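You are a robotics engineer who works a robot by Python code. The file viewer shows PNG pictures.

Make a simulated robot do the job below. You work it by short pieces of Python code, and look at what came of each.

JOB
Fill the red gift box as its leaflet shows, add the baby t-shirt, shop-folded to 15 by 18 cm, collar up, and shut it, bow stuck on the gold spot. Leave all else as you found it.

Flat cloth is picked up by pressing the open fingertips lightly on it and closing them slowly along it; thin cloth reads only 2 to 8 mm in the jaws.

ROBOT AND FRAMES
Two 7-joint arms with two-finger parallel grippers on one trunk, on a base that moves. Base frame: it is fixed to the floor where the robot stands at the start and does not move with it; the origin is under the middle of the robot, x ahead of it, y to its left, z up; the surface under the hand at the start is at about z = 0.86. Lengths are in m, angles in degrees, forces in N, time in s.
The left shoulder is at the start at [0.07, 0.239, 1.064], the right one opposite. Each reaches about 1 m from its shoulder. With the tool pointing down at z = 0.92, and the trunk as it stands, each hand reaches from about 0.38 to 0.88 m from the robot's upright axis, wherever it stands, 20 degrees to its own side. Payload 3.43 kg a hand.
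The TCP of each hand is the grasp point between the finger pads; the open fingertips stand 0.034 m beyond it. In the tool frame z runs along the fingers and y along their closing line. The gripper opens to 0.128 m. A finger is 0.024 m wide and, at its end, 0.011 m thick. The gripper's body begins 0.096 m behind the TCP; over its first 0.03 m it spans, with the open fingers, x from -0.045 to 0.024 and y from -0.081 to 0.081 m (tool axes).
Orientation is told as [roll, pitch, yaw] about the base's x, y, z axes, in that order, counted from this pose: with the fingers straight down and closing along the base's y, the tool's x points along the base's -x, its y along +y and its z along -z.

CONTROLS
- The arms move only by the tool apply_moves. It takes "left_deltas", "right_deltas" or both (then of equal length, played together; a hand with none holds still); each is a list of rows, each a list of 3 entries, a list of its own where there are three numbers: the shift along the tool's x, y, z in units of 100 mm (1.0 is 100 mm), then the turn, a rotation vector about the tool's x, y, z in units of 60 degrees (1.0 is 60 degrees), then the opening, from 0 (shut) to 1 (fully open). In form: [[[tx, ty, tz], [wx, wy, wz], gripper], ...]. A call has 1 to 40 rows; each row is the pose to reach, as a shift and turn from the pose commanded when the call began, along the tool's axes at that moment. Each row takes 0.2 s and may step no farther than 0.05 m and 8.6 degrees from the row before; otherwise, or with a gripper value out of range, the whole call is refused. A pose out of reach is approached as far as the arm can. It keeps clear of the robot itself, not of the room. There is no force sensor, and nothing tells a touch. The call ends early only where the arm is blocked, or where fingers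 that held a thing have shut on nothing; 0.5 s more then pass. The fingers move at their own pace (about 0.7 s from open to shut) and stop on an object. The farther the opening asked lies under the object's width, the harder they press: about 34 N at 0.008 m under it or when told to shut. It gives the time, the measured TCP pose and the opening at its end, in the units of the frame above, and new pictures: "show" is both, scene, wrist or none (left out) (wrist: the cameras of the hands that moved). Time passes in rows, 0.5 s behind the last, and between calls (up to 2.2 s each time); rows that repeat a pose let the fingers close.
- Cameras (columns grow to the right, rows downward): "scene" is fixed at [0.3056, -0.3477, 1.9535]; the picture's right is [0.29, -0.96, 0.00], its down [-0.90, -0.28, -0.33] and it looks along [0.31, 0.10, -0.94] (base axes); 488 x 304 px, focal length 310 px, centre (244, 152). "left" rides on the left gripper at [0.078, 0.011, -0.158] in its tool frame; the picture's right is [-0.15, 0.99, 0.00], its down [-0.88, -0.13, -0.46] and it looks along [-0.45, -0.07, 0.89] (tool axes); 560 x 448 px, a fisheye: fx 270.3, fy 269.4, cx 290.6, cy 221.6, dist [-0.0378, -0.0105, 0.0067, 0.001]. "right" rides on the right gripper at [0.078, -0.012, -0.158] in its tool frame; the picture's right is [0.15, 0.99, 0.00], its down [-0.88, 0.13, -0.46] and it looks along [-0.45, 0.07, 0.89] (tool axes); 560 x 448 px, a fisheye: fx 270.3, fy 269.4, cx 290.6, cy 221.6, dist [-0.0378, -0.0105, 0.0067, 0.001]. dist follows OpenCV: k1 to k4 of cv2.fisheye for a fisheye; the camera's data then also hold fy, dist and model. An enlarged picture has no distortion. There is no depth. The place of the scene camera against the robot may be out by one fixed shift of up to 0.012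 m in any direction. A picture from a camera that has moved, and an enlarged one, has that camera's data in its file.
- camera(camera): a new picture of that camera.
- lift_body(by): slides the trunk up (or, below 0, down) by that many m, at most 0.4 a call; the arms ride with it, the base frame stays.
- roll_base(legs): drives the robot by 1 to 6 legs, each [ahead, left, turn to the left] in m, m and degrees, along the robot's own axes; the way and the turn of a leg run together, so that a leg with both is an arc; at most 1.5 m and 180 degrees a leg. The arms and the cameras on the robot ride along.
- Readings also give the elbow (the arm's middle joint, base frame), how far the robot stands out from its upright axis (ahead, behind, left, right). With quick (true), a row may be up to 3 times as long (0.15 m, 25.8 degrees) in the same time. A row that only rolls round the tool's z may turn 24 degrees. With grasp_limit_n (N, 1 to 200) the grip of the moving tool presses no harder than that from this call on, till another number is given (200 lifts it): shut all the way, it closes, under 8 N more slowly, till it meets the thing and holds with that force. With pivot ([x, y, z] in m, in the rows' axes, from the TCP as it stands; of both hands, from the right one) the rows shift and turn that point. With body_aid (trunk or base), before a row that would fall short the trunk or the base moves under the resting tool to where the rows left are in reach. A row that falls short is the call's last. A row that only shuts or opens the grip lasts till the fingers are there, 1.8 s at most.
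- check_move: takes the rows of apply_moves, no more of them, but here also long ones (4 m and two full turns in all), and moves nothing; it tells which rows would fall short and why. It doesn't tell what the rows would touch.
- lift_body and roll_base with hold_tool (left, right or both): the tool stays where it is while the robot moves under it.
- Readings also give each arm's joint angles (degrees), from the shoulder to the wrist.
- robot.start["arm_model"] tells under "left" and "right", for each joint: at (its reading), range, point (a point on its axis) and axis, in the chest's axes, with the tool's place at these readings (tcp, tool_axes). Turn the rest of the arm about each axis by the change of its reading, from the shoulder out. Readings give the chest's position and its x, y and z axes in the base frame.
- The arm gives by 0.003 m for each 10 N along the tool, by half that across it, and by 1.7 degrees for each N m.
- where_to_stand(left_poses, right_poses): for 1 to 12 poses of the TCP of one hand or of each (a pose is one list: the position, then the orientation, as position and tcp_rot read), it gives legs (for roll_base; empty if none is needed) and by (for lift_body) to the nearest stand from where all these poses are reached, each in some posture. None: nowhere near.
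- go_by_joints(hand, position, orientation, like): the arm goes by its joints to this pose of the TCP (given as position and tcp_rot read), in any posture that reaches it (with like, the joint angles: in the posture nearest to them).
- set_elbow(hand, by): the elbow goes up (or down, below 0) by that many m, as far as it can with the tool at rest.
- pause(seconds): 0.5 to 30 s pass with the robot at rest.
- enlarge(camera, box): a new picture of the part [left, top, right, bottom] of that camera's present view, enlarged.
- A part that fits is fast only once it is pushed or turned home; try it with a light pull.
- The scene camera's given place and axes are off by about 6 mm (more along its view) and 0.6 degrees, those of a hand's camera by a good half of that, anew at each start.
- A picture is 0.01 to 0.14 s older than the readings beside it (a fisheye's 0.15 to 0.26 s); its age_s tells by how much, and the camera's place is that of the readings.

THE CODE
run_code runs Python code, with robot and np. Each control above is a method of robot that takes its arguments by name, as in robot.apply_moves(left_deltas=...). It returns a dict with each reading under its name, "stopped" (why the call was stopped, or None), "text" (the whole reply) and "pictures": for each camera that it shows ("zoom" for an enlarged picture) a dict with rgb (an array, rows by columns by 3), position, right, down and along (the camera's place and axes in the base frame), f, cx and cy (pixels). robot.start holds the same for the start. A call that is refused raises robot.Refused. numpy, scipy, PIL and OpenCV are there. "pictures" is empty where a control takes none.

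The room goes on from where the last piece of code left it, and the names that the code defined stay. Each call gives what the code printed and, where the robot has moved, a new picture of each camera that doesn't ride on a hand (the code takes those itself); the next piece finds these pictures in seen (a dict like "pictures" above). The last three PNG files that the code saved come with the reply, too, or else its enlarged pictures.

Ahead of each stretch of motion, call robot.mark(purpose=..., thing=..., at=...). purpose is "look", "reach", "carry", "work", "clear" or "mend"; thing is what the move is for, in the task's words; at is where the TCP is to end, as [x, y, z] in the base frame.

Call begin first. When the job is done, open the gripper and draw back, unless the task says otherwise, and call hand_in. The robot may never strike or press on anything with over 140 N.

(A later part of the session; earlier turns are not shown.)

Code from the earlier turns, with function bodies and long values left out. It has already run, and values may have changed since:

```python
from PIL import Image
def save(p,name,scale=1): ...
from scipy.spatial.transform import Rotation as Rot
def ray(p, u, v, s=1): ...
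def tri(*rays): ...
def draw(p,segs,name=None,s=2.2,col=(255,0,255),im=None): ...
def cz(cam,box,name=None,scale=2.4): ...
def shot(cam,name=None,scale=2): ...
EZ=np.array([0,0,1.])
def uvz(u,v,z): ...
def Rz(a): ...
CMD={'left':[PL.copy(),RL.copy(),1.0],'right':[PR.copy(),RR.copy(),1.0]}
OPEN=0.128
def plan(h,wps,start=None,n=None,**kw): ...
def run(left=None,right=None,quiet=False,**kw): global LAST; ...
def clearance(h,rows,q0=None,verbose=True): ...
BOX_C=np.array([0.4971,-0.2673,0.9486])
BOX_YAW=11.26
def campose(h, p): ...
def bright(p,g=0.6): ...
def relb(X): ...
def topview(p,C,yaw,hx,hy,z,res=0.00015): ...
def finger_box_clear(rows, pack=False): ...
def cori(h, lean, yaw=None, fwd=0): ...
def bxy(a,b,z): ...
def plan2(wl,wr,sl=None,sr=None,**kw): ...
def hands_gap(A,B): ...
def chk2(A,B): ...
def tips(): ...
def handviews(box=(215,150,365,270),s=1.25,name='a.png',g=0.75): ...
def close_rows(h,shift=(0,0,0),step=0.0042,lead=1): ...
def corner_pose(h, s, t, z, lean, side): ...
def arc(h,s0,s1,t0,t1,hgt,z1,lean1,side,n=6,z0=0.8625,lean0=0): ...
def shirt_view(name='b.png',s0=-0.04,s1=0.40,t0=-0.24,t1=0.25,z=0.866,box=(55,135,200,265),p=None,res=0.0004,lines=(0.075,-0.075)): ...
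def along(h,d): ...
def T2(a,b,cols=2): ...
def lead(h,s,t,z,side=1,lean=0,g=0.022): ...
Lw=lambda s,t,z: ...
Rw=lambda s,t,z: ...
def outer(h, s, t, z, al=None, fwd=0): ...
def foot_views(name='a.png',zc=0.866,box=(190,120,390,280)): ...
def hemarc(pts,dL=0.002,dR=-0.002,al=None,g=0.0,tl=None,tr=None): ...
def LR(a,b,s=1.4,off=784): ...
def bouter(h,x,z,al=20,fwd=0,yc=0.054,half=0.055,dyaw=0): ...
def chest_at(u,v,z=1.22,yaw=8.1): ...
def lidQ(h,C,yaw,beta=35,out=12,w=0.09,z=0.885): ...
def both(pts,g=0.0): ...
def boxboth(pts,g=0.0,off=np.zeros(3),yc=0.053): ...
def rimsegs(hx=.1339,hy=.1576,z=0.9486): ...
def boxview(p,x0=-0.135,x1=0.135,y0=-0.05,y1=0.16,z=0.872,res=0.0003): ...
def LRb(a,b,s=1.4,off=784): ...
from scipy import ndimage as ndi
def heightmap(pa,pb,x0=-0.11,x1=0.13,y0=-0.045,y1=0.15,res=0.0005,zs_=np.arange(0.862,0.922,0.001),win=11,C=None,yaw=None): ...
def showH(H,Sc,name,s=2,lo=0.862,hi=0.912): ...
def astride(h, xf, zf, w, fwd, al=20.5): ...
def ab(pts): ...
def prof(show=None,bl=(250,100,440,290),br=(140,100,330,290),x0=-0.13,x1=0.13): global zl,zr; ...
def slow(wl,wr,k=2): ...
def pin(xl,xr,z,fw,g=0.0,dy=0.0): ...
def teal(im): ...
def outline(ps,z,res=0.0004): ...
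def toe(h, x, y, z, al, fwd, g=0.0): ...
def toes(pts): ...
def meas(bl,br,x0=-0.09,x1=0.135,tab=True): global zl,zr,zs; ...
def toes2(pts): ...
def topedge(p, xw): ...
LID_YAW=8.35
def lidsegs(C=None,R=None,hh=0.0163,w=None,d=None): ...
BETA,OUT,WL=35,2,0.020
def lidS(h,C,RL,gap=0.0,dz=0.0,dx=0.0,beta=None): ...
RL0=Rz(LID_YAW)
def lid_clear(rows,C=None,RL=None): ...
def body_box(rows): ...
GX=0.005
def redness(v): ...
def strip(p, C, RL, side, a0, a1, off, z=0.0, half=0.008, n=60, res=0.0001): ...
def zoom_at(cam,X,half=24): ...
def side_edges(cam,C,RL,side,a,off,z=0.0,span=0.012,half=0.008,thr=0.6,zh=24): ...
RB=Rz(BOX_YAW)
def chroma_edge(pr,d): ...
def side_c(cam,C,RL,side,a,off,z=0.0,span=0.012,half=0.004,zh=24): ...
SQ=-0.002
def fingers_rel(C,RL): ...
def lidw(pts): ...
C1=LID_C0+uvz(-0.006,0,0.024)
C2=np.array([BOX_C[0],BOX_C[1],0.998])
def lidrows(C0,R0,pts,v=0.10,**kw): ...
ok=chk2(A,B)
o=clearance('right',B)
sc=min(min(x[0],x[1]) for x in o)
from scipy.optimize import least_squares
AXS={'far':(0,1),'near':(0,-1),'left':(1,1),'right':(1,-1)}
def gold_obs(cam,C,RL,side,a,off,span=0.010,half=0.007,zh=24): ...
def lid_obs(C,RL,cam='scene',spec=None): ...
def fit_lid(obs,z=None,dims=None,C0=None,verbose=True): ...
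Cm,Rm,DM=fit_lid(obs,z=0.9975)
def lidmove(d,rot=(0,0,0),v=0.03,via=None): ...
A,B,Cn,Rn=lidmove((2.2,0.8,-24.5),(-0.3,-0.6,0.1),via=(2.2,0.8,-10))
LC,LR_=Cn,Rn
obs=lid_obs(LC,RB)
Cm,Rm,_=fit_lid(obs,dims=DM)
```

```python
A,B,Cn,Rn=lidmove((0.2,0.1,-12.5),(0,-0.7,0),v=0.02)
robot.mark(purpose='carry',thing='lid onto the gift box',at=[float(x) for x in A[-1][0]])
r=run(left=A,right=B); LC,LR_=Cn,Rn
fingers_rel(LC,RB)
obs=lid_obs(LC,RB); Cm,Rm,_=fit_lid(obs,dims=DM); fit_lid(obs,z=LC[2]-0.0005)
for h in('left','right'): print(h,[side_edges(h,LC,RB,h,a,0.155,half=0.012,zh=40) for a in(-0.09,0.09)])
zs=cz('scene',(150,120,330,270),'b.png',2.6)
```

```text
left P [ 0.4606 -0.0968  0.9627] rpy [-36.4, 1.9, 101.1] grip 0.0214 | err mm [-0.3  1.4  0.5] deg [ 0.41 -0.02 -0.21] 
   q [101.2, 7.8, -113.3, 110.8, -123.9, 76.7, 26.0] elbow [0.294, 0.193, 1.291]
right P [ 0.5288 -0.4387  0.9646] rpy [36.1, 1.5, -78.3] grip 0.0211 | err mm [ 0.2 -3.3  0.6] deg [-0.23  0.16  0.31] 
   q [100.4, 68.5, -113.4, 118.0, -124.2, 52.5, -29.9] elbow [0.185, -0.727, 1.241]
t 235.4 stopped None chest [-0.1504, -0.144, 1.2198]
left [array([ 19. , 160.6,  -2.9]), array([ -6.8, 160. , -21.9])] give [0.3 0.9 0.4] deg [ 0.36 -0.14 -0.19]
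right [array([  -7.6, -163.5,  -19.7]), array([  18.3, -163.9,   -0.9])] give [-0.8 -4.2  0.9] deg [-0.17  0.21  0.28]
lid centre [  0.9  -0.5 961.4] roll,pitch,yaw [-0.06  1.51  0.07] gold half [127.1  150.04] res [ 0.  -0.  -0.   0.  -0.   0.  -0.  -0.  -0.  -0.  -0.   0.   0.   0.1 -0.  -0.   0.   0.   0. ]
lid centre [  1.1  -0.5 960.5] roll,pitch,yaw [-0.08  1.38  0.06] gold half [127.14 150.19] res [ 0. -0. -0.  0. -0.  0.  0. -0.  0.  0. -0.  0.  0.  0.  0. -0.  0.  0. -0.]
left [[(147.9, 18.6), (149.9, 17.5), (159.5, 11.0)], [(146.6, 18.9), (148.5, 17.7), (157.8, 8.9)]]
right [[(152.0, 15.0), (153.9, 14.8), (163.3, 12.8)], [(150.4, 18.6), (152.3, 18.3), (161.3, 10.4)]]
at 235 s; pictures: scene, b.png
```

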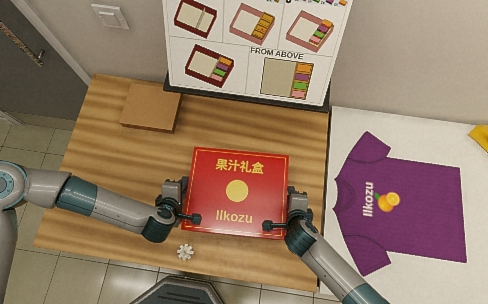

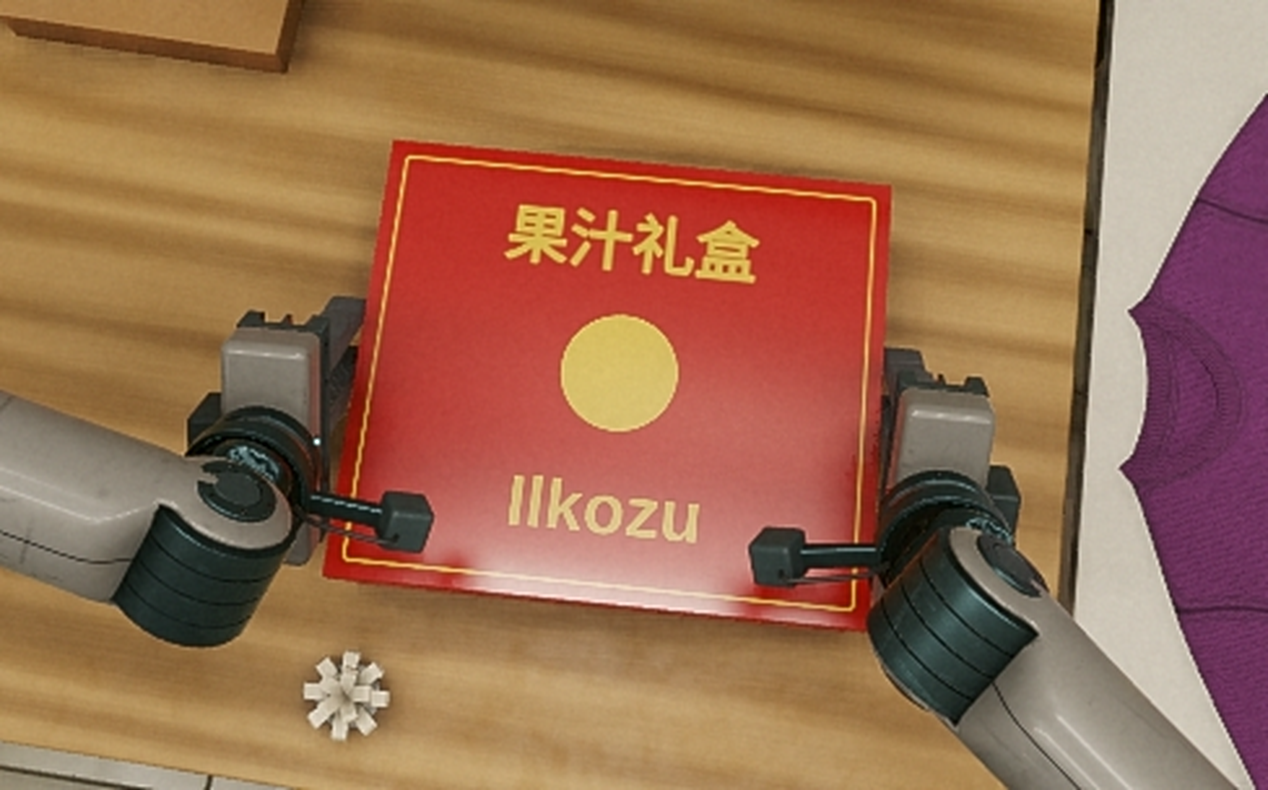

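```python
A,B,Cn,Rn=lidmove((-0.8,0.3,-10.5),(0,-1.0,0),v=0.018,via=(-0.8,0.3,-2.5))
robot.mark(purpose='carry',thing='lid onto the gift box',at=[float(x) for x in A[-1][0]])
r=run(left=A,right=B); LC,LR_=Cn,Rn
fingers_rel(LC,RB)
obs=lid_obs(LC,RB); Cm,Rm,_=fit_lid(obs,dims=DM); fit_lid(obs,z=LC[2])
for h in('left','right'): print(h,[side_edges(h,LC,RB,h,a,0.155,half=0.012,zh=40) for a in(-0.09,0.09)])
zs=cz('scene',(150,120,330,270),'b.png',2.6)
```

```text
left P [ 0.4593 -0.0958  0.9543] rpy [-37.2, 2.1, 101.1] grip 0.0209 | err mm [-0.7  2.3  2.7] deg [ 0.18  0.14 -0.17] 
   q [100.1, 7.7, -114.1, 110.9, -126.2, 76.8, 27.2] elbow [0.296, 0.192, 1.284]
right P [ 0.5275 -0.4395  0.9562] rpy [37.5, 1.4, -78.4] grip 0.0206 | err mm [-0.2 -4.2  2.7] deg [-0.25 -0.25  0.16] 
   q [99.6, 68.6, -114.8, 118.3, -128.0, 50.7, -27.3] elbow [0.184, -0.728, 1.239]
t 236.9 stopped None chest [-0.152, -0.1437, 1.2215]
left [array([ 18.8, 161.5,  -0.4]), array([ -6.7, 160.8, -19.8])] give [0.1 1.8 2.6] deg [ 0.16  0.05 -0.21]
right [array([  -7.5, -164.5,  -17.6]), array([  17.9, -164.8,    1.8])] give [-1.3 -5.1  3.1] deg [-0.29 -0.11  0.16]
lid centre [ -1.2  -0.4 959.4] roll,pitch,yaw [0.24 1.43 0.08] gold half [127.1  150.04] res [-0.  -0.  -0.1 -0.1 -0.1  0.  -0.1 -0.1 -0.1 -0.1 -0.4 -0.1  0.2  0.3  0.7 -0.3 -0.1  0.1  0.3  0.5]
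lid centre [  0.2  -0.  950.5] roll,pitch,yaw [ 0.09 -0.15  0.04] gold half [127.42 151.53] res [-0.  0.  0. -0. -0.  0.  0. -0. -0.  0.  0. -0.  0. -0.  0.  0. -0. -0.  0. -0.]
left [[(149.9, 17.3), (151.9, 16.0), (161.7, 9.9)], [(149.4, 18.0), (151.5, 16.7), (161.2, 9.7)]]
right [[(153.4, 15.3), (155.4, 15.1), (164.9, 13.2)], [(153.6, 18.3), (155.6, 17.6), (165.1, 10.6)]]
at 237 s; pictures: scene, b.png
```

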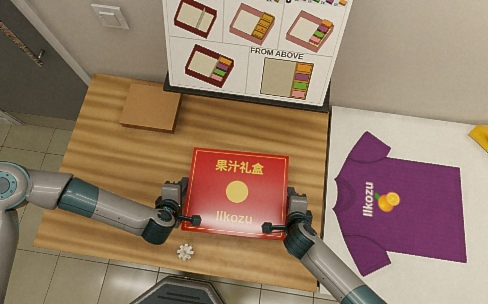

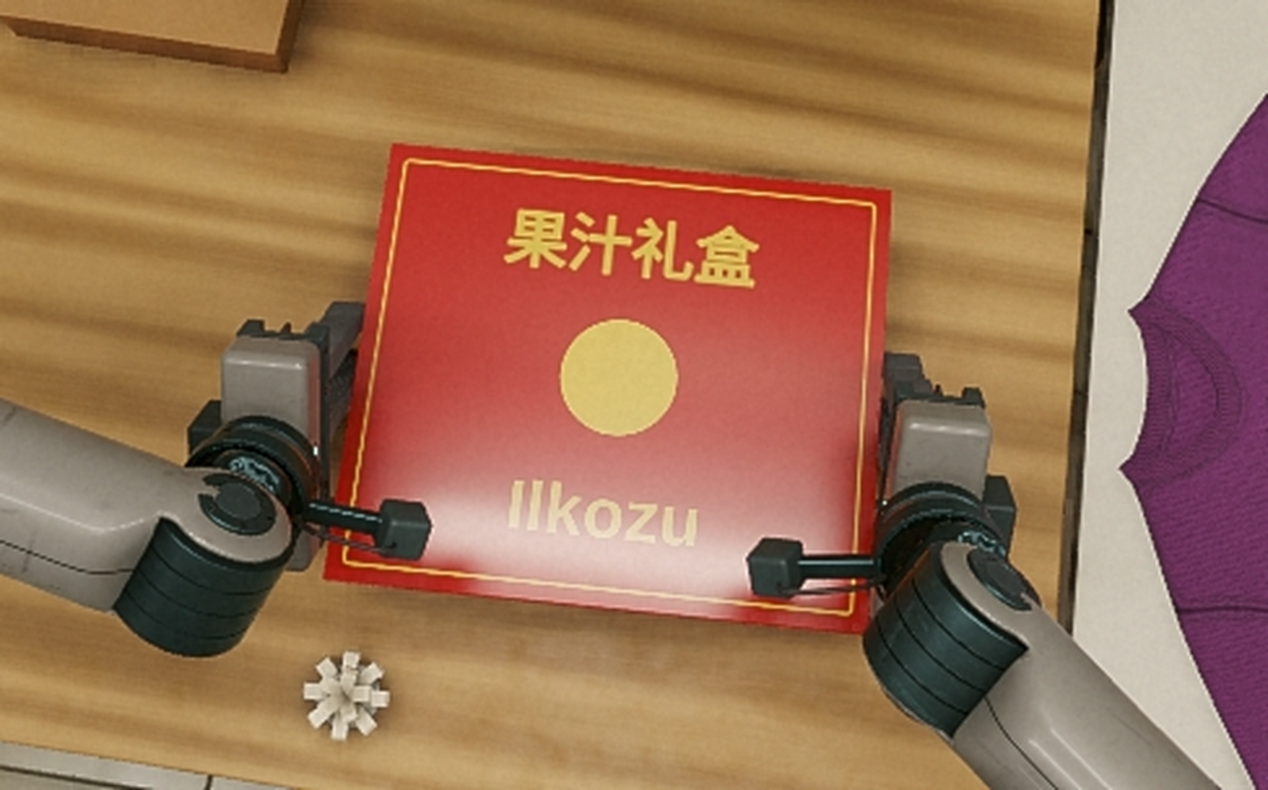

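```python
def ontop(h,z,y=0.143,x=0.0,fwd=0,al=0,g=WL):
    sg=1 if h=='left' else -1; R=cori(h,sg*al,yaw=BOX_YAW,fwd=fwd)
    return bxy(x,sg*y,z)-R@np.array([0,0,.034]),R,g
W={}
for h in('left','right'):
    W[h]=[(*lidS(h,LC+EZ*0.002,LR_,gap=0.008,dx=GX),WL,0.04),(*lidS(h,LC+EZ*0.03,RB,gap=0.009,dx=GX-0.005,beta=27),WL,0.1),ontop(h,0.985,y=0.172,fwd=-13),ontop(h,0.975,y=0.143,fwd=0)]
A,B=plan2(W['left'],W['right'],v=0.12,w=30)
Cl=np.array([BOX_C[0],BOX_C[1],0.960])
print(lid_clear(A,Cl,RB),lid_clear(B,Cl,RB))
ok=chk2(A,B); o=clearance('right',B)
```

```text
[0.005, 0.009, 0.009, 0.009, 0.011, 0.02, 0.021, 0.019, 0.015] [0.002, 0.007, 0.007, 0.007, 0.01, 0.02, 0.021, 0.019, 0.015]
rows 9 gap 0.076 box 0.007 0.005
every row is in reach
shelf clearance hand 0.107 arm 0.155; worst ik err 0.000 q end [ 107.   50. -113.   93.  -79.   80.  -53.]
at 237 s; pictures: scene
```

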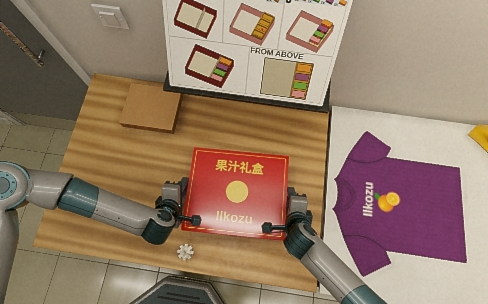

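```python
robot.mark(purpose='reach',thing='top of the lid, to press it home',at=[float(x) for x in A[-1][0]])
r=run(left=A,right=B)
Cq=np.array([BOX_C[0],BOX_C[1],0.955])
obs=lid_obs(Cq,RB); fit_lid(obs,z=0.955); 
for h in('left','right'): print(h,[side_edges(h,Cq,RB,h,a,0.155,half=0.012,zh=40) for a in(-0.07,0.07)])
spec=lambda s:[('far',a,0.128) for a in((0.03,0.08,0.12) if s=='left' else(-0.03,-0.08,-0.12))]+[('near',a,0.128) for a in((0.03,0.08,0.12) if s=='left' else(-0.03,-0.08,-0.12))]+[(s,a,0.152) for a in(-0.1,-0.06,0.06,0.1)]
oh=lid_obs(Cq,RB,'left',spec('left'))+lid_obs(Cq,RB,'right',spec('right')); print(len(obs),len(oh))
fit_lid(obs+oh)
handviews(box=(100,40,480,330))
zs=cz('scene',(150,120,330,270),'b.png',2.6)
```

```text
left P [ 0.4706 -0.125   1.0085] rpy [0.2, 0.0, 101.3] grip 0.0211 | err mm [ 1.4  2.1 -0.5] deg [-0.04  0.2   0.04] 
   q [100.5, 4.6, -101.7, 80.4, -77.8, 81.2, -13.1] elbow [0.2991, 0.167, 1.292]
right P [ 0.5259 -0.4056  1.0091] rpy [0.1, -0.1, -78.6] grip 0.0211 | err mm [0.9 1.9 0.1] deg [-0.08 -0.12  0.14] 
   q [108.1, 49.9, -113.4, 94.0, -79.3, 79.9, -52.5] elbow [0.276, -0.634, 1.301]
t 240.1 stopped None chest [-0.1496, -0.1433, 1.2199]
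lid centre [ -0.6  -0.1 955. ] roll,pitch,yaw [ 0.07 -0.    0.04] gold half [126.96 150.88] res [-0.  0. -0. -0.  0.  0. -0. -0.  0. -0. -0.  0.  0. -0.]
left [[(150.7, 6.1), (152.7, 5.6), (161.8, 17.8), (162.5, 4.7)], [(150.8, 15.4), (152.8, 14.4), (162.4, 10.2)]]
right [[(149.0, 14.8), (151.0, 14.4), (159.3, 1.5), (160.4, 8.4)], [(149.1, 15.6), (151.1, 15.5), (160.4, 10.5)]]
14 20
lid centre [ -0.3   0.4 953.2] roll,pitch,yaw [ 0.35 -0.16 -0.05] gold half [127.09 151.62] res [ 0.4  0.3  0.  -0.2 -0.4 -0.2 -0.1  0.   0.2  0.3 -1.1 -1.   0.2  0.   0.8  0.6  0.4 -1.3 -1.3 -1.4  0.1  0.2  0.2  0.2 -1.3 -1.1 -0.9  0.4  0.6  0.7  0.1
  0.  -0.1 -0.2]
at 240 s; pictures: scene, a.png, b.png
```

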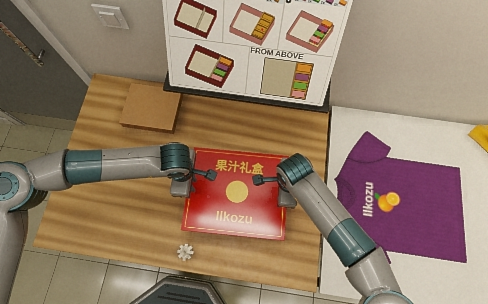

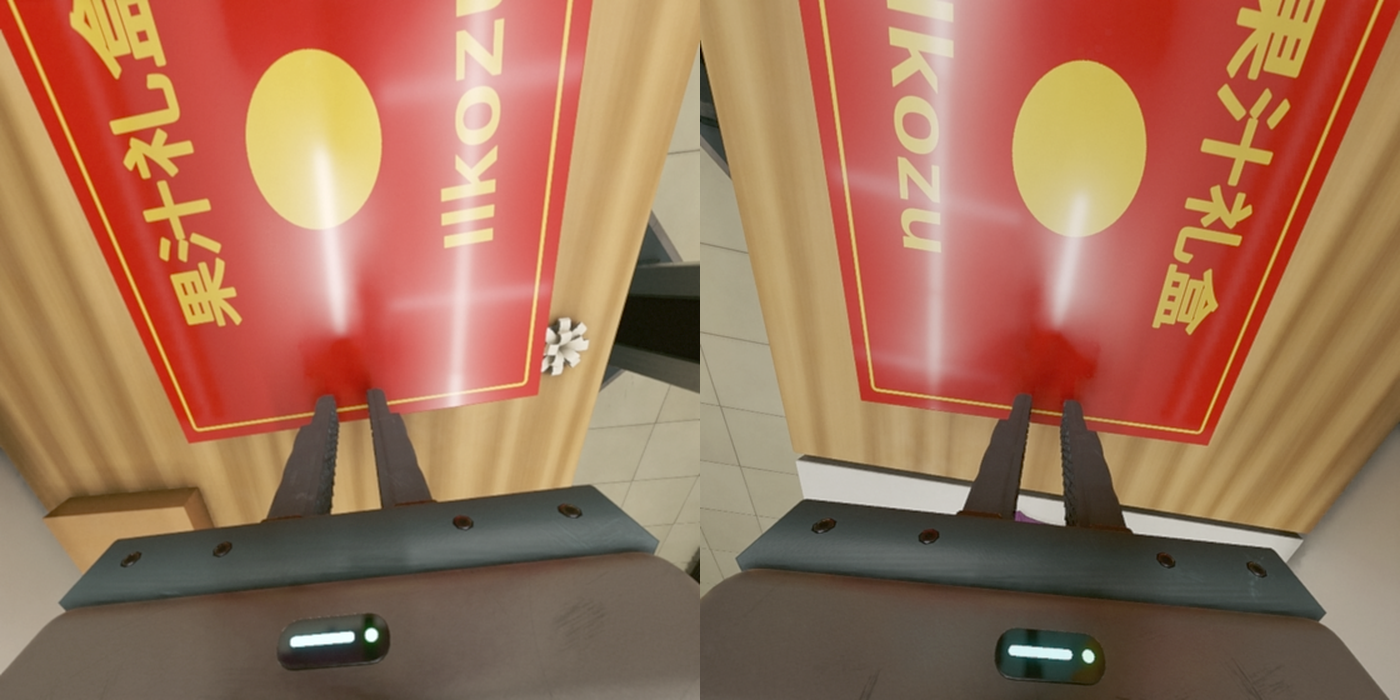

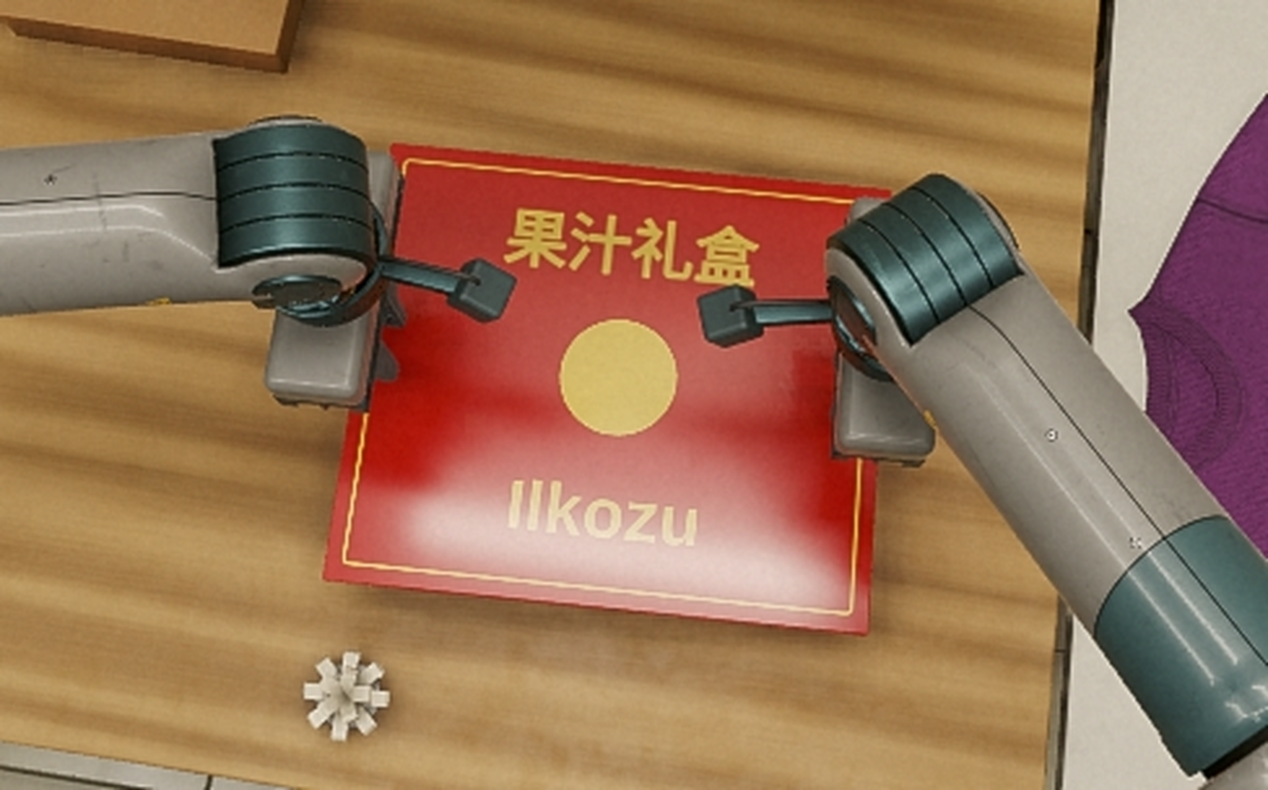

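```python
def tipz():
    out=[]
    for h in('left','right'):
        P,R=campose(h,shot(h)); out.append(round((P+R@np.array([0,0,.034]))[2]*1000,1))
    return out
A,B=plan2([(*ontop('left',0.960),0.05),(*ontop('left',0.950),0.025)],[(*ontop('right',0.960),0.05),(*ontop('right',0.950),0.025)])
robot.mark(purpose='work',thing='press the lid home',at=[float(x) for x in A[-1][0]])
r=run(left=A,right=B,quiet=True); print(tipz())
obs=lid_obs(Cq,RB); fit_lid(obs,z=0.953)
A,B=plan2([(*ontop('left',0.9425),0.015)],[(*ontop('right',0.9425),0.015)])
r=run(left=A,right=B); print(tipz())
obs=lid_obs(Cq,RB); fit_lid(obs,z=0.953)
for h in('left','right'): print(h,[side_edges(h,Cq,RB,h,a,0.155,half=0.012,zh=40) for a in(-0.07,0.07)])
```

```text
[np.float64(953.0), np.float64(952.5)]
lid centre [ -0.3   0.  953. ] roll,pitch,yaw [ 0.07 -0.03  0.04] gold half [127.15 151.13] res [-0.  0. -0. -0.  0.  0. -0. -0.  0. -0. -0.  0. -0.  0. -0.]
left P [ 0.4702 -0.1251  0.9863] rpy [-0.1, 0.0, 101.3] grip 0.0211 | err mm [1.  2.  9.8] deg [ 0.02 -0.1   0.04] 
   q [98.5, 4.3, -102.7, 79.8, -79.5, 79.6, -13.1] elbow [0.301, 0.165, 1.277]
right P [ 0.5253 -0.4055  0.9859] rpy [0.3, -0.1, -78.6] grip 0.0211 | err mm [0.3 2.  9.4] deg [-0.04 -0.31  0.14] 
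   q [106.3, 49.4, -115.0, 93.4, -80.3, 77.0, -52.7] elbow [0.281, -0.631, 1.293]
t 242.7 stopped None chest [-0.1541, -0.143, 1.2208]
[np.float64(952.2), np.float64(952.0)]
lid centre [ -0.4   0.  953. ] roll,pitch,yaw [ 0.06 -0.05  0.04] gold half [127.06 151.04] res [-0.  0. -0. -0.  0.  0. -0. -0.  0. -0. -0.  0. -0. -0.  0.]
left [[(148.9, 5.8), (150.9, 5.2), (160.0, 16.8), (160.6, 4.6)], [(149.0, 14.8), (151.0, 13.8), (160.5, 10.4)]]
right [[(149.3, 13.2), (151.2, 12.1), (159.3, 0.8), (160.0, 5.5), (160.6, 6.8)], [(149.5, 14.7), (151.4, 14.6), (160.6, 9.9)]]
at 243 s; pictures: scene, 1128_zoom.png, 1130_zoom.png, 1132_zoom.png
```

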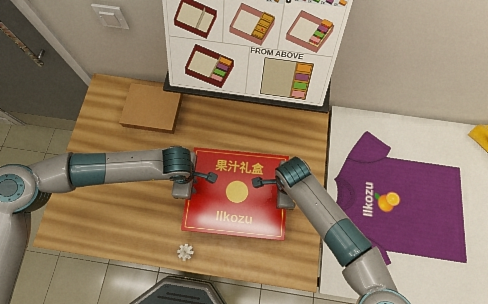

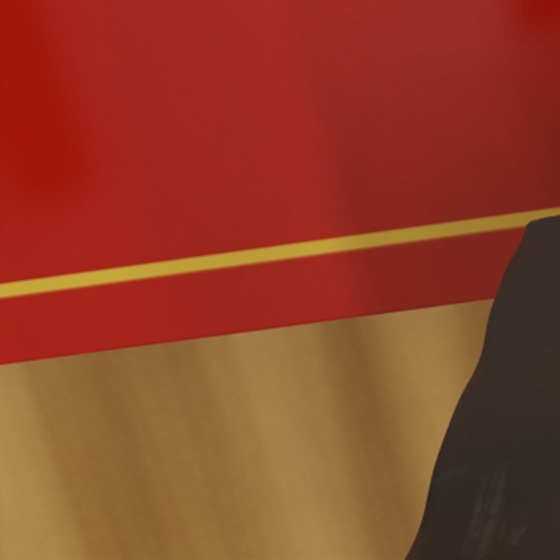

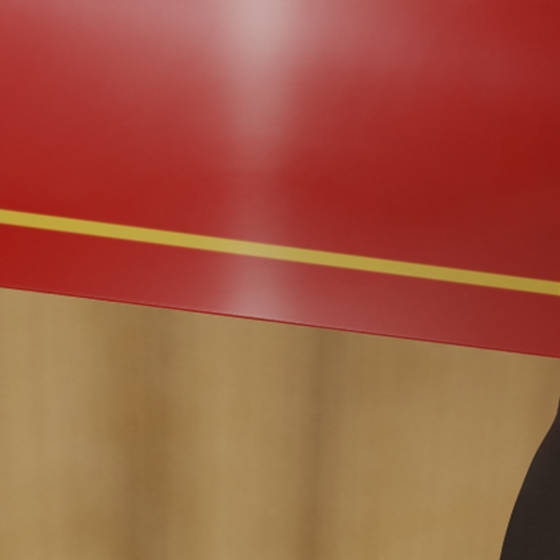

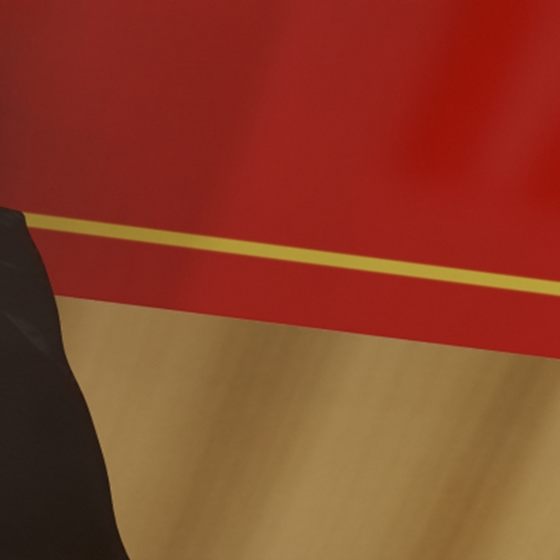

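```python
BOW=np.array([0.268,-0.156,0.872])
zs=zoom_at('scene',BOW,13); zl=zoom_at('left',BOW,26)
ims=[np.array(Image.fromarray(bright(z,0.9)['rgb']).resize((int(z['rgb'].shape[1]*760/z['rgb'].shape[0]),760),Image.LANCZOS)) for z in(zs,zl)]
ims[0]=ims[0][:,230:990]
Image.fromarray(np.concatenate(ims,1)).save('a.png')
print(relb(np.array(zl['position'])))
```

```text
[ -10.2   67.4 1144.7]
at 243 s; pictures: a.png
```

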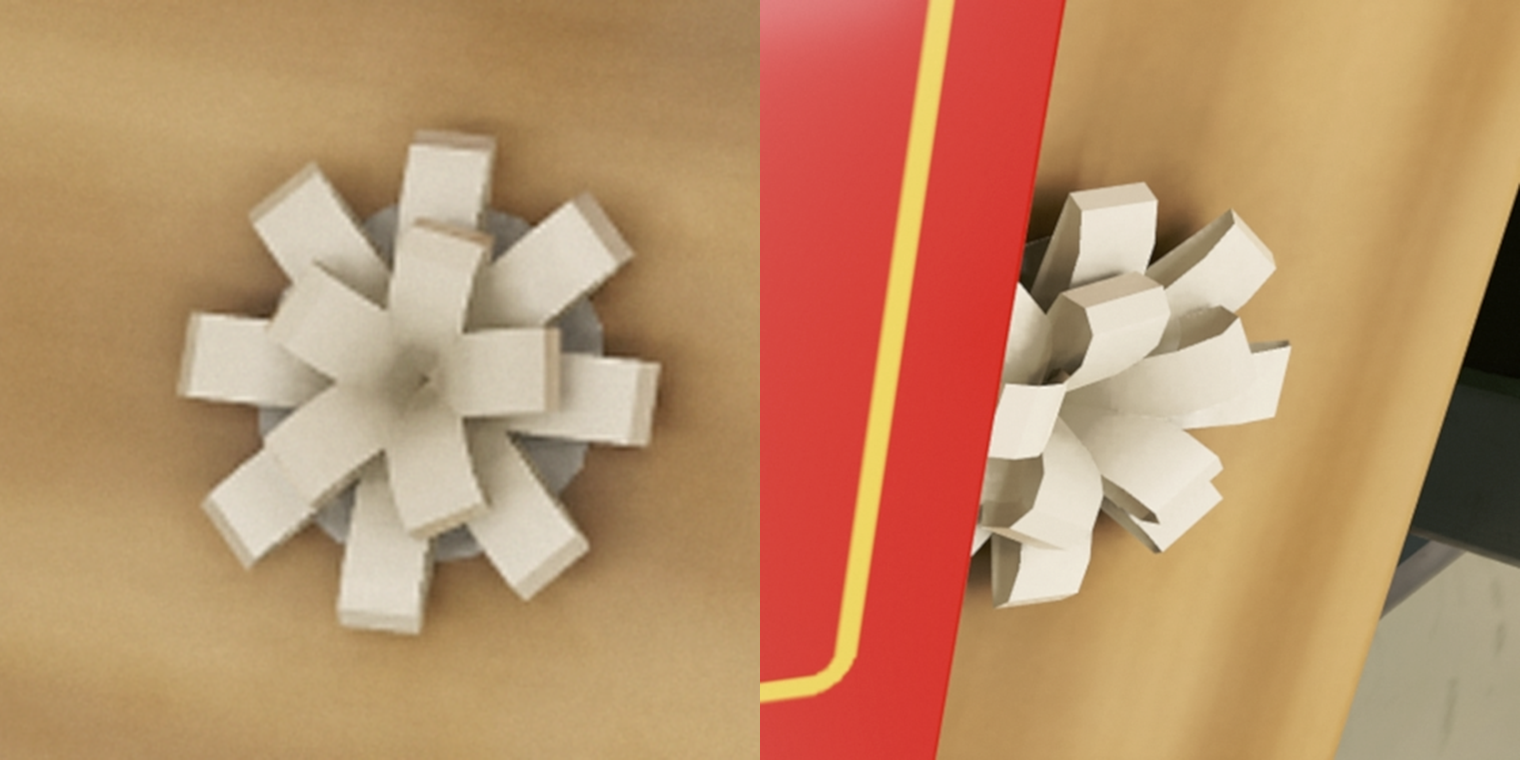

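```python
def SL_(a,b):
    X,e=tri(ray(zs,a[0]+230,a[1],2.5),ray(zl,b[0]-760,b[1],760/560)); print(relb(X),np.round(e[0]*1000,1)); return X
SL_((420,632),(1290,346)); SL_((338,622),(1277,416)); SL_((659,363),(1073,192)); SL_((650,446),(1145,183)); SL_((587,546),(1232,210)); SL_((526,599),(1275,265))
SL_((180,396),(1077,594)); SL_((190,313),(996,607)); SL_((560,328),(1065,292)); SL_((555,411),(1140,272))
def sz(q,z): o,d=ray(zs,q[0]+230,q[1],2.5); return o+d*(z-o[2])/d[2]
tips_=[(455,133),(609,224),(655,405),(556,572),(379,627),(226,536),(185,355),(283,189)]
for z in(0.872,0.876,0.880):
    Pt=np.array([sz(q,z) for q in tips_]); c=Pt.mean(0); print(z,c,relb(c),np.round(np.linalg.norm(Pt-c,axis=1)*1000,1),np.round(np.degrees(np.arctan2(*(Pt-c)[:,[1,0]].T)),0))
print([relb(sz(q,0.862)) for q in((602,335),(260,420),(385,207),(470,556))])
```

```text
[-228.5  148.4  869.1] 0.6
[-228.4  157.4  869.8] 0.4
[-197.3  125.4  869. ] 0.0
[-206.3  125.4  868.6] 0.3
[-217.7  130.6  868.7] 0.1
[-223.8  137.2  869.6] 0.8
[-206.2  178.5  870.9] 0.2
[-197.2  179.4  868.8] 0.0
[-194.7  136.2  874.7] 0.0
[-203.6  135.3  874.5] 0.1
0.872 [ 0.2696 -0.1578  0.872 ] [-201.7  151.8  872. ] [27.  26.7 27.1 26.7 26.7 26.7 26.8 26.6] [  11.  -34.  -79. -124. -169.  146.  101.   56.]
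0.876 [ 0.2698 -0.1585  0.876 ] [-201.7  151.1  876. ] [26.9 26.6 27.  26.6 26.6 26.6 26.7 26.5] [  11.  -34.  -79. -124. -169.  146.  101.   56.]
0.88 [ 0.2699 -0.1592  0.88  ] [-201.7  150.4  880. ] [26.8 26.5 26.9 26.5 26.5 26.5 26.6 26.4] [  11.  -34.  -79. -124. -169.  146.  101.   56.]
[array([-194.9,  133.3,  862. ]), array([-207.9,  170.9,  862. ]), array([-183.4,  160.4,  862. ]), array([-220.2,  144.7,  862. ])]
at 243 s; pictures: none, as the robot has not moved
```

```python
BX,BY=-0.2017,0.1522
def steady(z,al=25,y=-0.151):
    R=cori('right',-al,yaw=BOX_YAW); return bxy(0,y,z)-R@np.array([-.012,0,.034]),R,WL
wl=[(*ontop('left',0.968),0.07),ontop('left',0.99,y=0.148,x=-0.09,g=0.05),ontop('left',0.975,y=BY,x=BX+0.003,g=0.07),ontop('left',0.91,y=BY,x=BX,g=0.07),(*ontop('left',0.864,y=BY,x=BX,g=0.07),0.07)]
wr=[(*steady(0.962,al=0,y=-0.155),0.07),steady(0.962,al=10),steady(0.962,al=20),steady(0.960),steady(0.960)]
A,B=plan2(wl,wr,v=0.17)
Cl=np.array([BOX_C[0],BOX_C[1],0.952])
print(lid_clear(A,Cl,RB)); print(body_box(A)); ok=chk2(A,B); o=clearance('left',A)
print(hands_gap([(*ontop('left',0.956,y=0,g=0.05)[:2],0.4)],[(*steady(0.951)[:2],0.16)]))
```

```text
[0.0, 0.013, 0.024, 0.034, 0.038, 0.037, 0.032, 0.029, 0.017, 0.014, 0.012, 0.012, 0.012, 0.012]
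[0.133, 0.146, 0.157, 0.167, 0.171, 0.17, 0.166, 0.159, 0.137, 0.096, 0.075, 0.058, 0.047, 0.045]
rows 14 gap 0.076 box 0.003 0.002
every row is in reach
shelf clearance hand 0.123 arm 0.170; worst ik err 0.000 q end [  95.    3. -110.  114.  -93.   70.   23.]
0.025
at 243 s; pictures: scene
```

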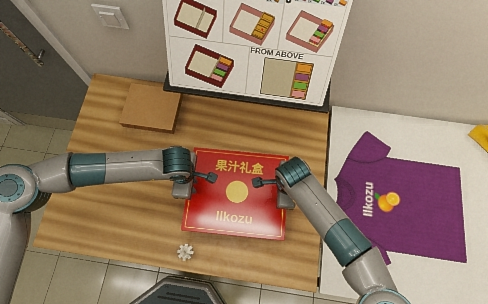

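```python
wl[3]=ontop('left',0.91,y=BY-0.001,x=BX,g=0.07); wl[4]=(*ontop('left',0.864,y=BY-0.001,x=BX,g=0.07),0.07)
A,B=plan2(wl,wr,v=0.17)
robot.mark(purpose='reach',thing='bow',at=[float(x) for x in A[-1][0]])
r=run(left=A,right=B)
P,R=campose('left',shot('left')); print(relb(P+R@np.array([0,0,.034])))
zl=cz('left',(210,110,370,270))
circ=lambda c,rad:[np.array([c+rad*np.array([np.cos(a),np.sin(a),0]) for a in np.linspace(0,2*np.pi,33)])]
draw(zl,circ(bxy(BX,BY,0.869),0.027),'a.png',1.8,col=(0,255,255))
zs=zoom_at('scene',BOW,24); save(zs,'b.png',2)
```

```text
left P [ 0.2705 -0.1565  0.8975] rpy [0.2, 0.0, 101.3] grip 0.0689 | err mm [ 0.7  1.9 -0.5] deg [-0.04  0.2   0.04] 
   q [95.7, 3.4, -109.8, 114.9, -93.1, 69.9, 24.2] elbow [0.305, 0.16, 1.253]
right P [ 0.5285 -0.4169  0.9961] rpy [0.0, 24.9, -78.7] grip 0.0211 | err mm [1.2 1.9 0.2] deg [-0.1  -0.02  0.04] 
   q [99.2, 57.5, -105.5, 84.8, -60.8, 73.7, -71.9] elbow [0.248, -0.675, 1.253]
t 246.4 stopped None chest [-0.1503, -0.144, 1.2207]
[-200.9  152.3  863.5]
at 246 s; pictures: scene, a.png, b.png
```

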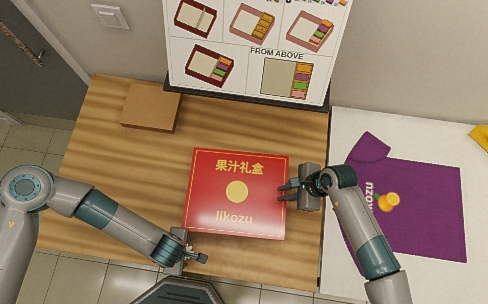

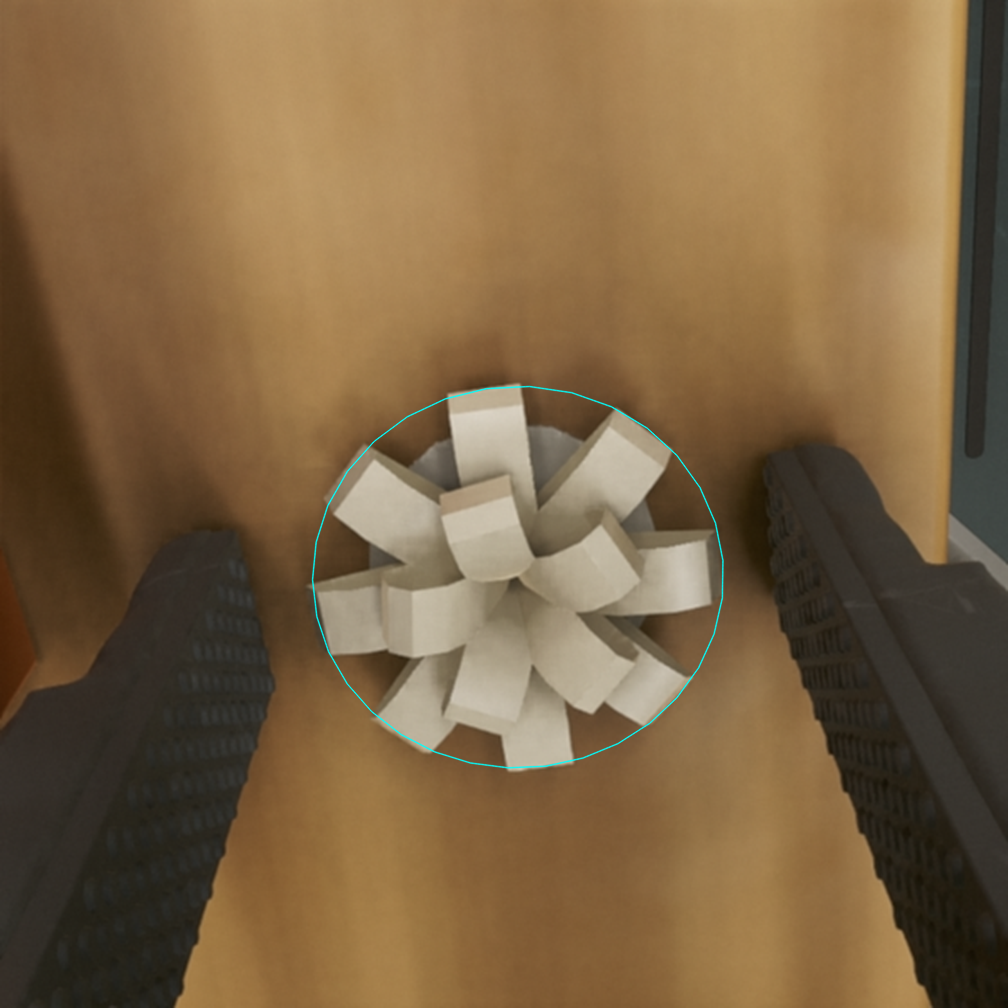

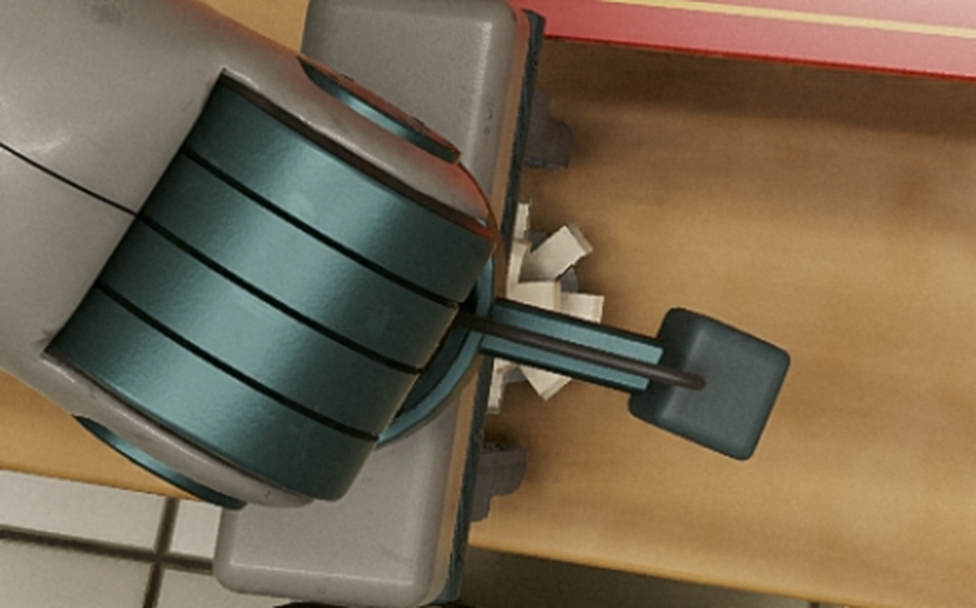

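```python
P,R,g=CMD['left']
robot.mark(purpose='reach',thing='bow',at=[float(x) for x in P])
r=run(left=[(P,R,0.0)],grasp_limit_n=7.5)
zl=cz('left',(210,110,370,270))
draw(zl,circ(bxy(BX,BY,0.869),0.027),'a.png',1.8,col=(0,255,255))
# the gold spot, from the scene camera
zs=zoom_at('scene',Cl,24); im,xs,ys=topview(zs,Cl,BOX_YAW,0.06,0.06,0.952,0.0002); f=im.astype(float); m=(f[...,1]-f[...,2]>45)
lab,n=ndi.label(m); m=lab==lab[len(xs)//2,len(ys)//2]; i,j=np.nonzero(m); SPOT=np.array([xs[i].mean(),ys[j].mean()]); print('spot',SPOT*1000,'dia',2*np.sqrt(m.sum()/np.pi)*0.2)
```

```text
left P [ 0.2705 -0.1568  0.8979] rpy [0.1, 0.1, 101.3] grip 0.0434 | err mm [ 0.7  1.6 -0.1] deg [-0.12  0.08  0.04] 
   q [95.7, 3.5, -109.7, 114.9, -93.2, 69.8, 24.3] elbow [0.305, 0.161, 1.253]
t 248.9 stopped None chest [-0.1504, -0.144, 1.2207]
spot [0.1352 0.1308] dia 72.38004856842319
at 249 s; pictures: scene, a.png
```

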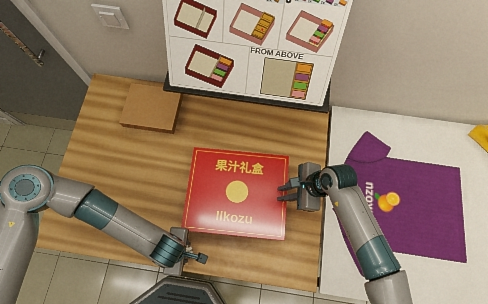

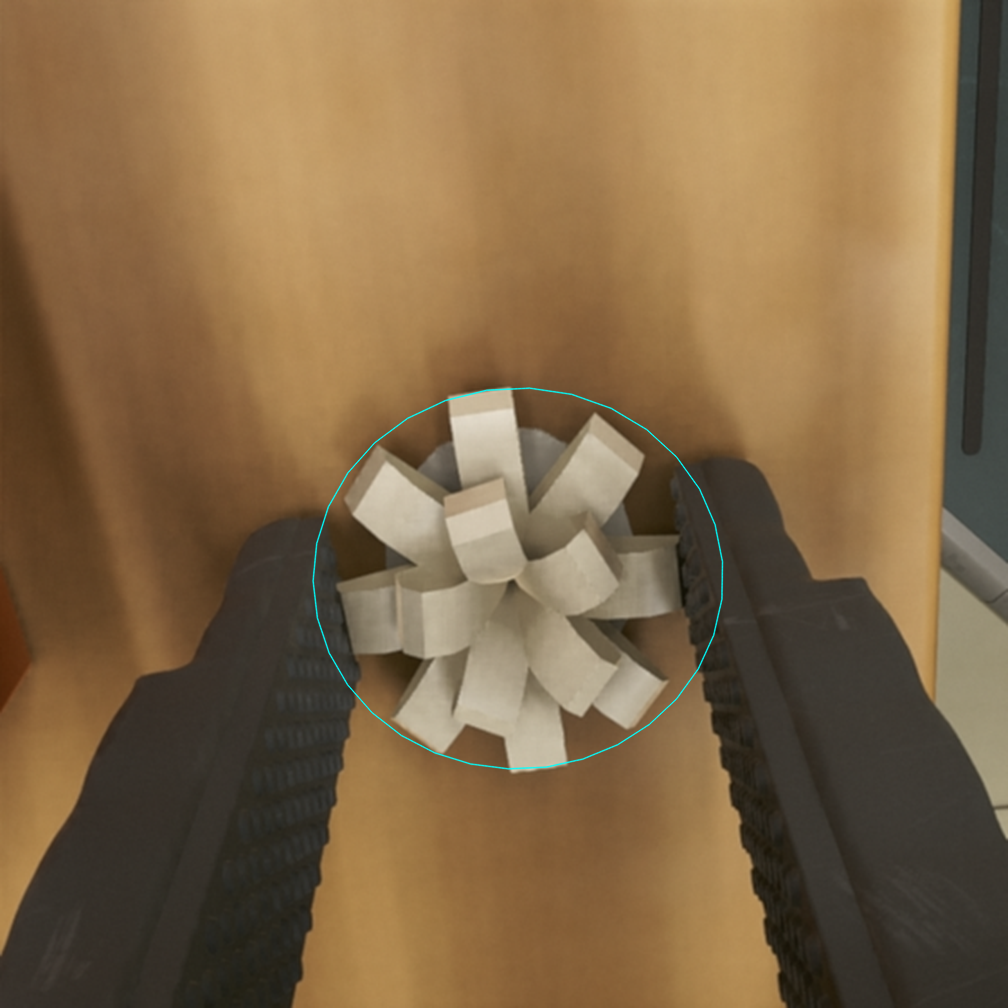

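```python
TX,TY=-0.0007,-0.0011
wl=[(*ontop('left',0.90,y=BY-0.001,x=BX,g=0.0),0.10),ontop('left',0.972,y=BY-0.012,x=BX+0.012,g=0.0),ontop('left',0.998,y=0.07,x=-0.10,g=0.0),ontop('left',0.982,y=TY+0.004,x=TX-0.006,g=0.0),(*ontop('left',0.964,y=TY,x=TX,g=0.0),0.06),(*ontop('left',0.9505,y=TY,x=TX,g=0.0),0.025)]
wr=[steady(0.960),steady(0.960),steady(0.959),steady(0.955),steady(0.9510),steady(0.9505)]
A,B=plan2(wl,wr,v=0.17)
def held(rows): return [(P,R,0.045/OPEN) for P,R,g in rows]
print(lid_clear(held(A),Cl,RB)); ok=chk2(A,B); print(hands_gap(held(A),B))
robot.mark(purpose='carry',thing='bow onto the gold spot',at=[float(x) for x in A[-1][0]])
r=run(left=A,right=B)
P,R=campose('left',shot('left')); print(relb(P+R@np.array([0,0,.034])))
P,R=campose('right',shot('right')); print(relb(P+R@np.array([-.012,0,.034])))
zl=cz('left',(210,110,370,270)); save(zl,'a.png',1.6)
zr=zoom_at('right',Cl+EZ*0.01,45); save(zr,'b.png',1.6)
```

```text
[0.024, 0.024, 0.027, 0.024, 0.028, 0.034, 0.042, 0.046, 0.045, 0.042, 0.036, 0.029, 0.018, 0.01, 0.004, 0.0, 0.0]
rows 17 gap 0.023 box 0.034 0.004
every row is in reach
0.023
left P [ 0.4966 -0.2678  0.9883] rpy [0.0, 0.0, 101.3] grip 0.035 | err mm [-0.   0.7  3.8] deg [0.   0.   0.04] 
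   q [96.1, -16.7, -100.9, 52.8, -77.7, 83.3, -18.7] elbow [0.297, 0.009, 1.258]
right P [ 0.5273 -0.4171  0.9884] rpy [0.0, 24.8, -78.7] grip 0.0211 | err mm [0.  1.7 2. ] deg [-0.2  -0.04  0.04] 
   q [98.3, 57.5, -105.5, 84.8, -61.1, 73.1, -72.1] elbow [0.249, -0.674, 1.25]
t 252.7 stopped None chest [-0.1513, -0.1445, 1.2208]
[ -0.7  -1.  954.3]
[   0.1 -150.2  952.3]
at 253 s; pictures: scene, a.png, b.png
```

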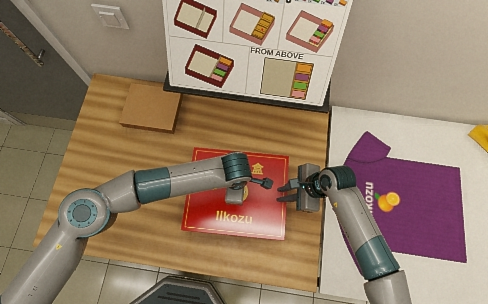

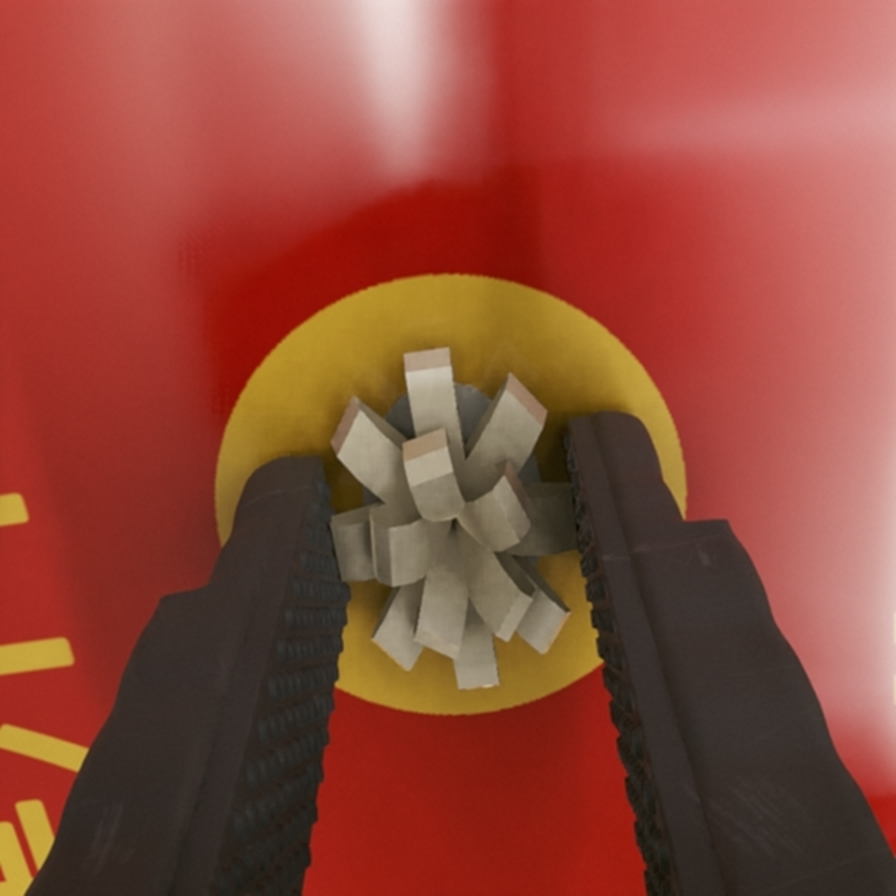

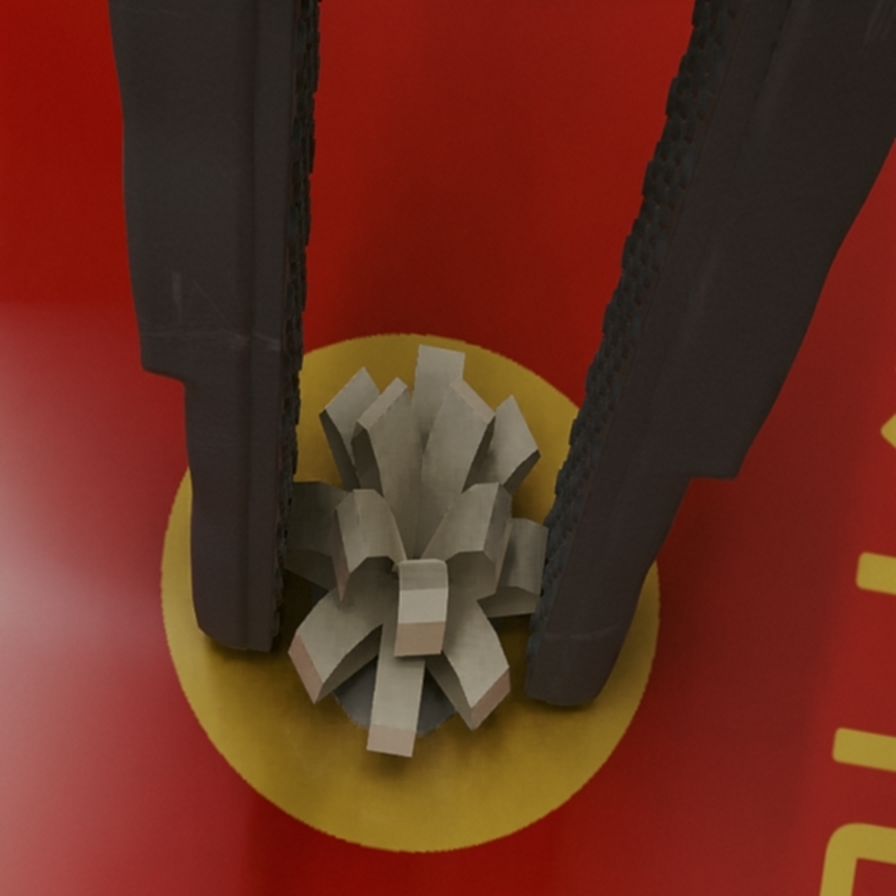

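```python
A=[ontop('left',0.9505,y=TY,x=TX,g=0.040),ontop('left',0.9525,y=TY,x=TX,g=0.046),ontop('left',0.9545,y=TY,x=TX,g=0.046)]
A=[(P,R,g/OPEN) for P,R,g in A]
robot.mark(purpose='work',thing='check that the bow sticks',at=[float(x) for x in A[-1][0]])
r=run(left=A,grasp_limit_n=3)
P,R=campose('left',shot('left')); print(relb(P+R@np.array([0,0,.034])))
zl=cz('left',(210,110,370,270)); zr=zoom_at('right',Cl+EZ*0.01,45)
Image.fromarray(np.concatenate([np.array(Image.fromarray(z['rgb']).resize((784,784),Image.LANCZOS)) for z in(zl,zr)],1)).save('a.png')
```

```text
left P [ 0.4965 -0.2681  0.9877] rpy [0.0, 0.0, 101.2] grip 0.0463 | err mm [-0.1  0.4 -0.8] deg [ 0.    0.   -0.06] 
   q [96.2, -16.7, -101.0, 52.9, -77.7, 83.3, -18.6] elbow [0.297, 0.009, 1.258]
t 254.0 stopped None chest [-0.1506, -0.1446, 1.2206]
[ -1.   -1.2 953.8]
at 254 s; pictures: scene, a.png
```

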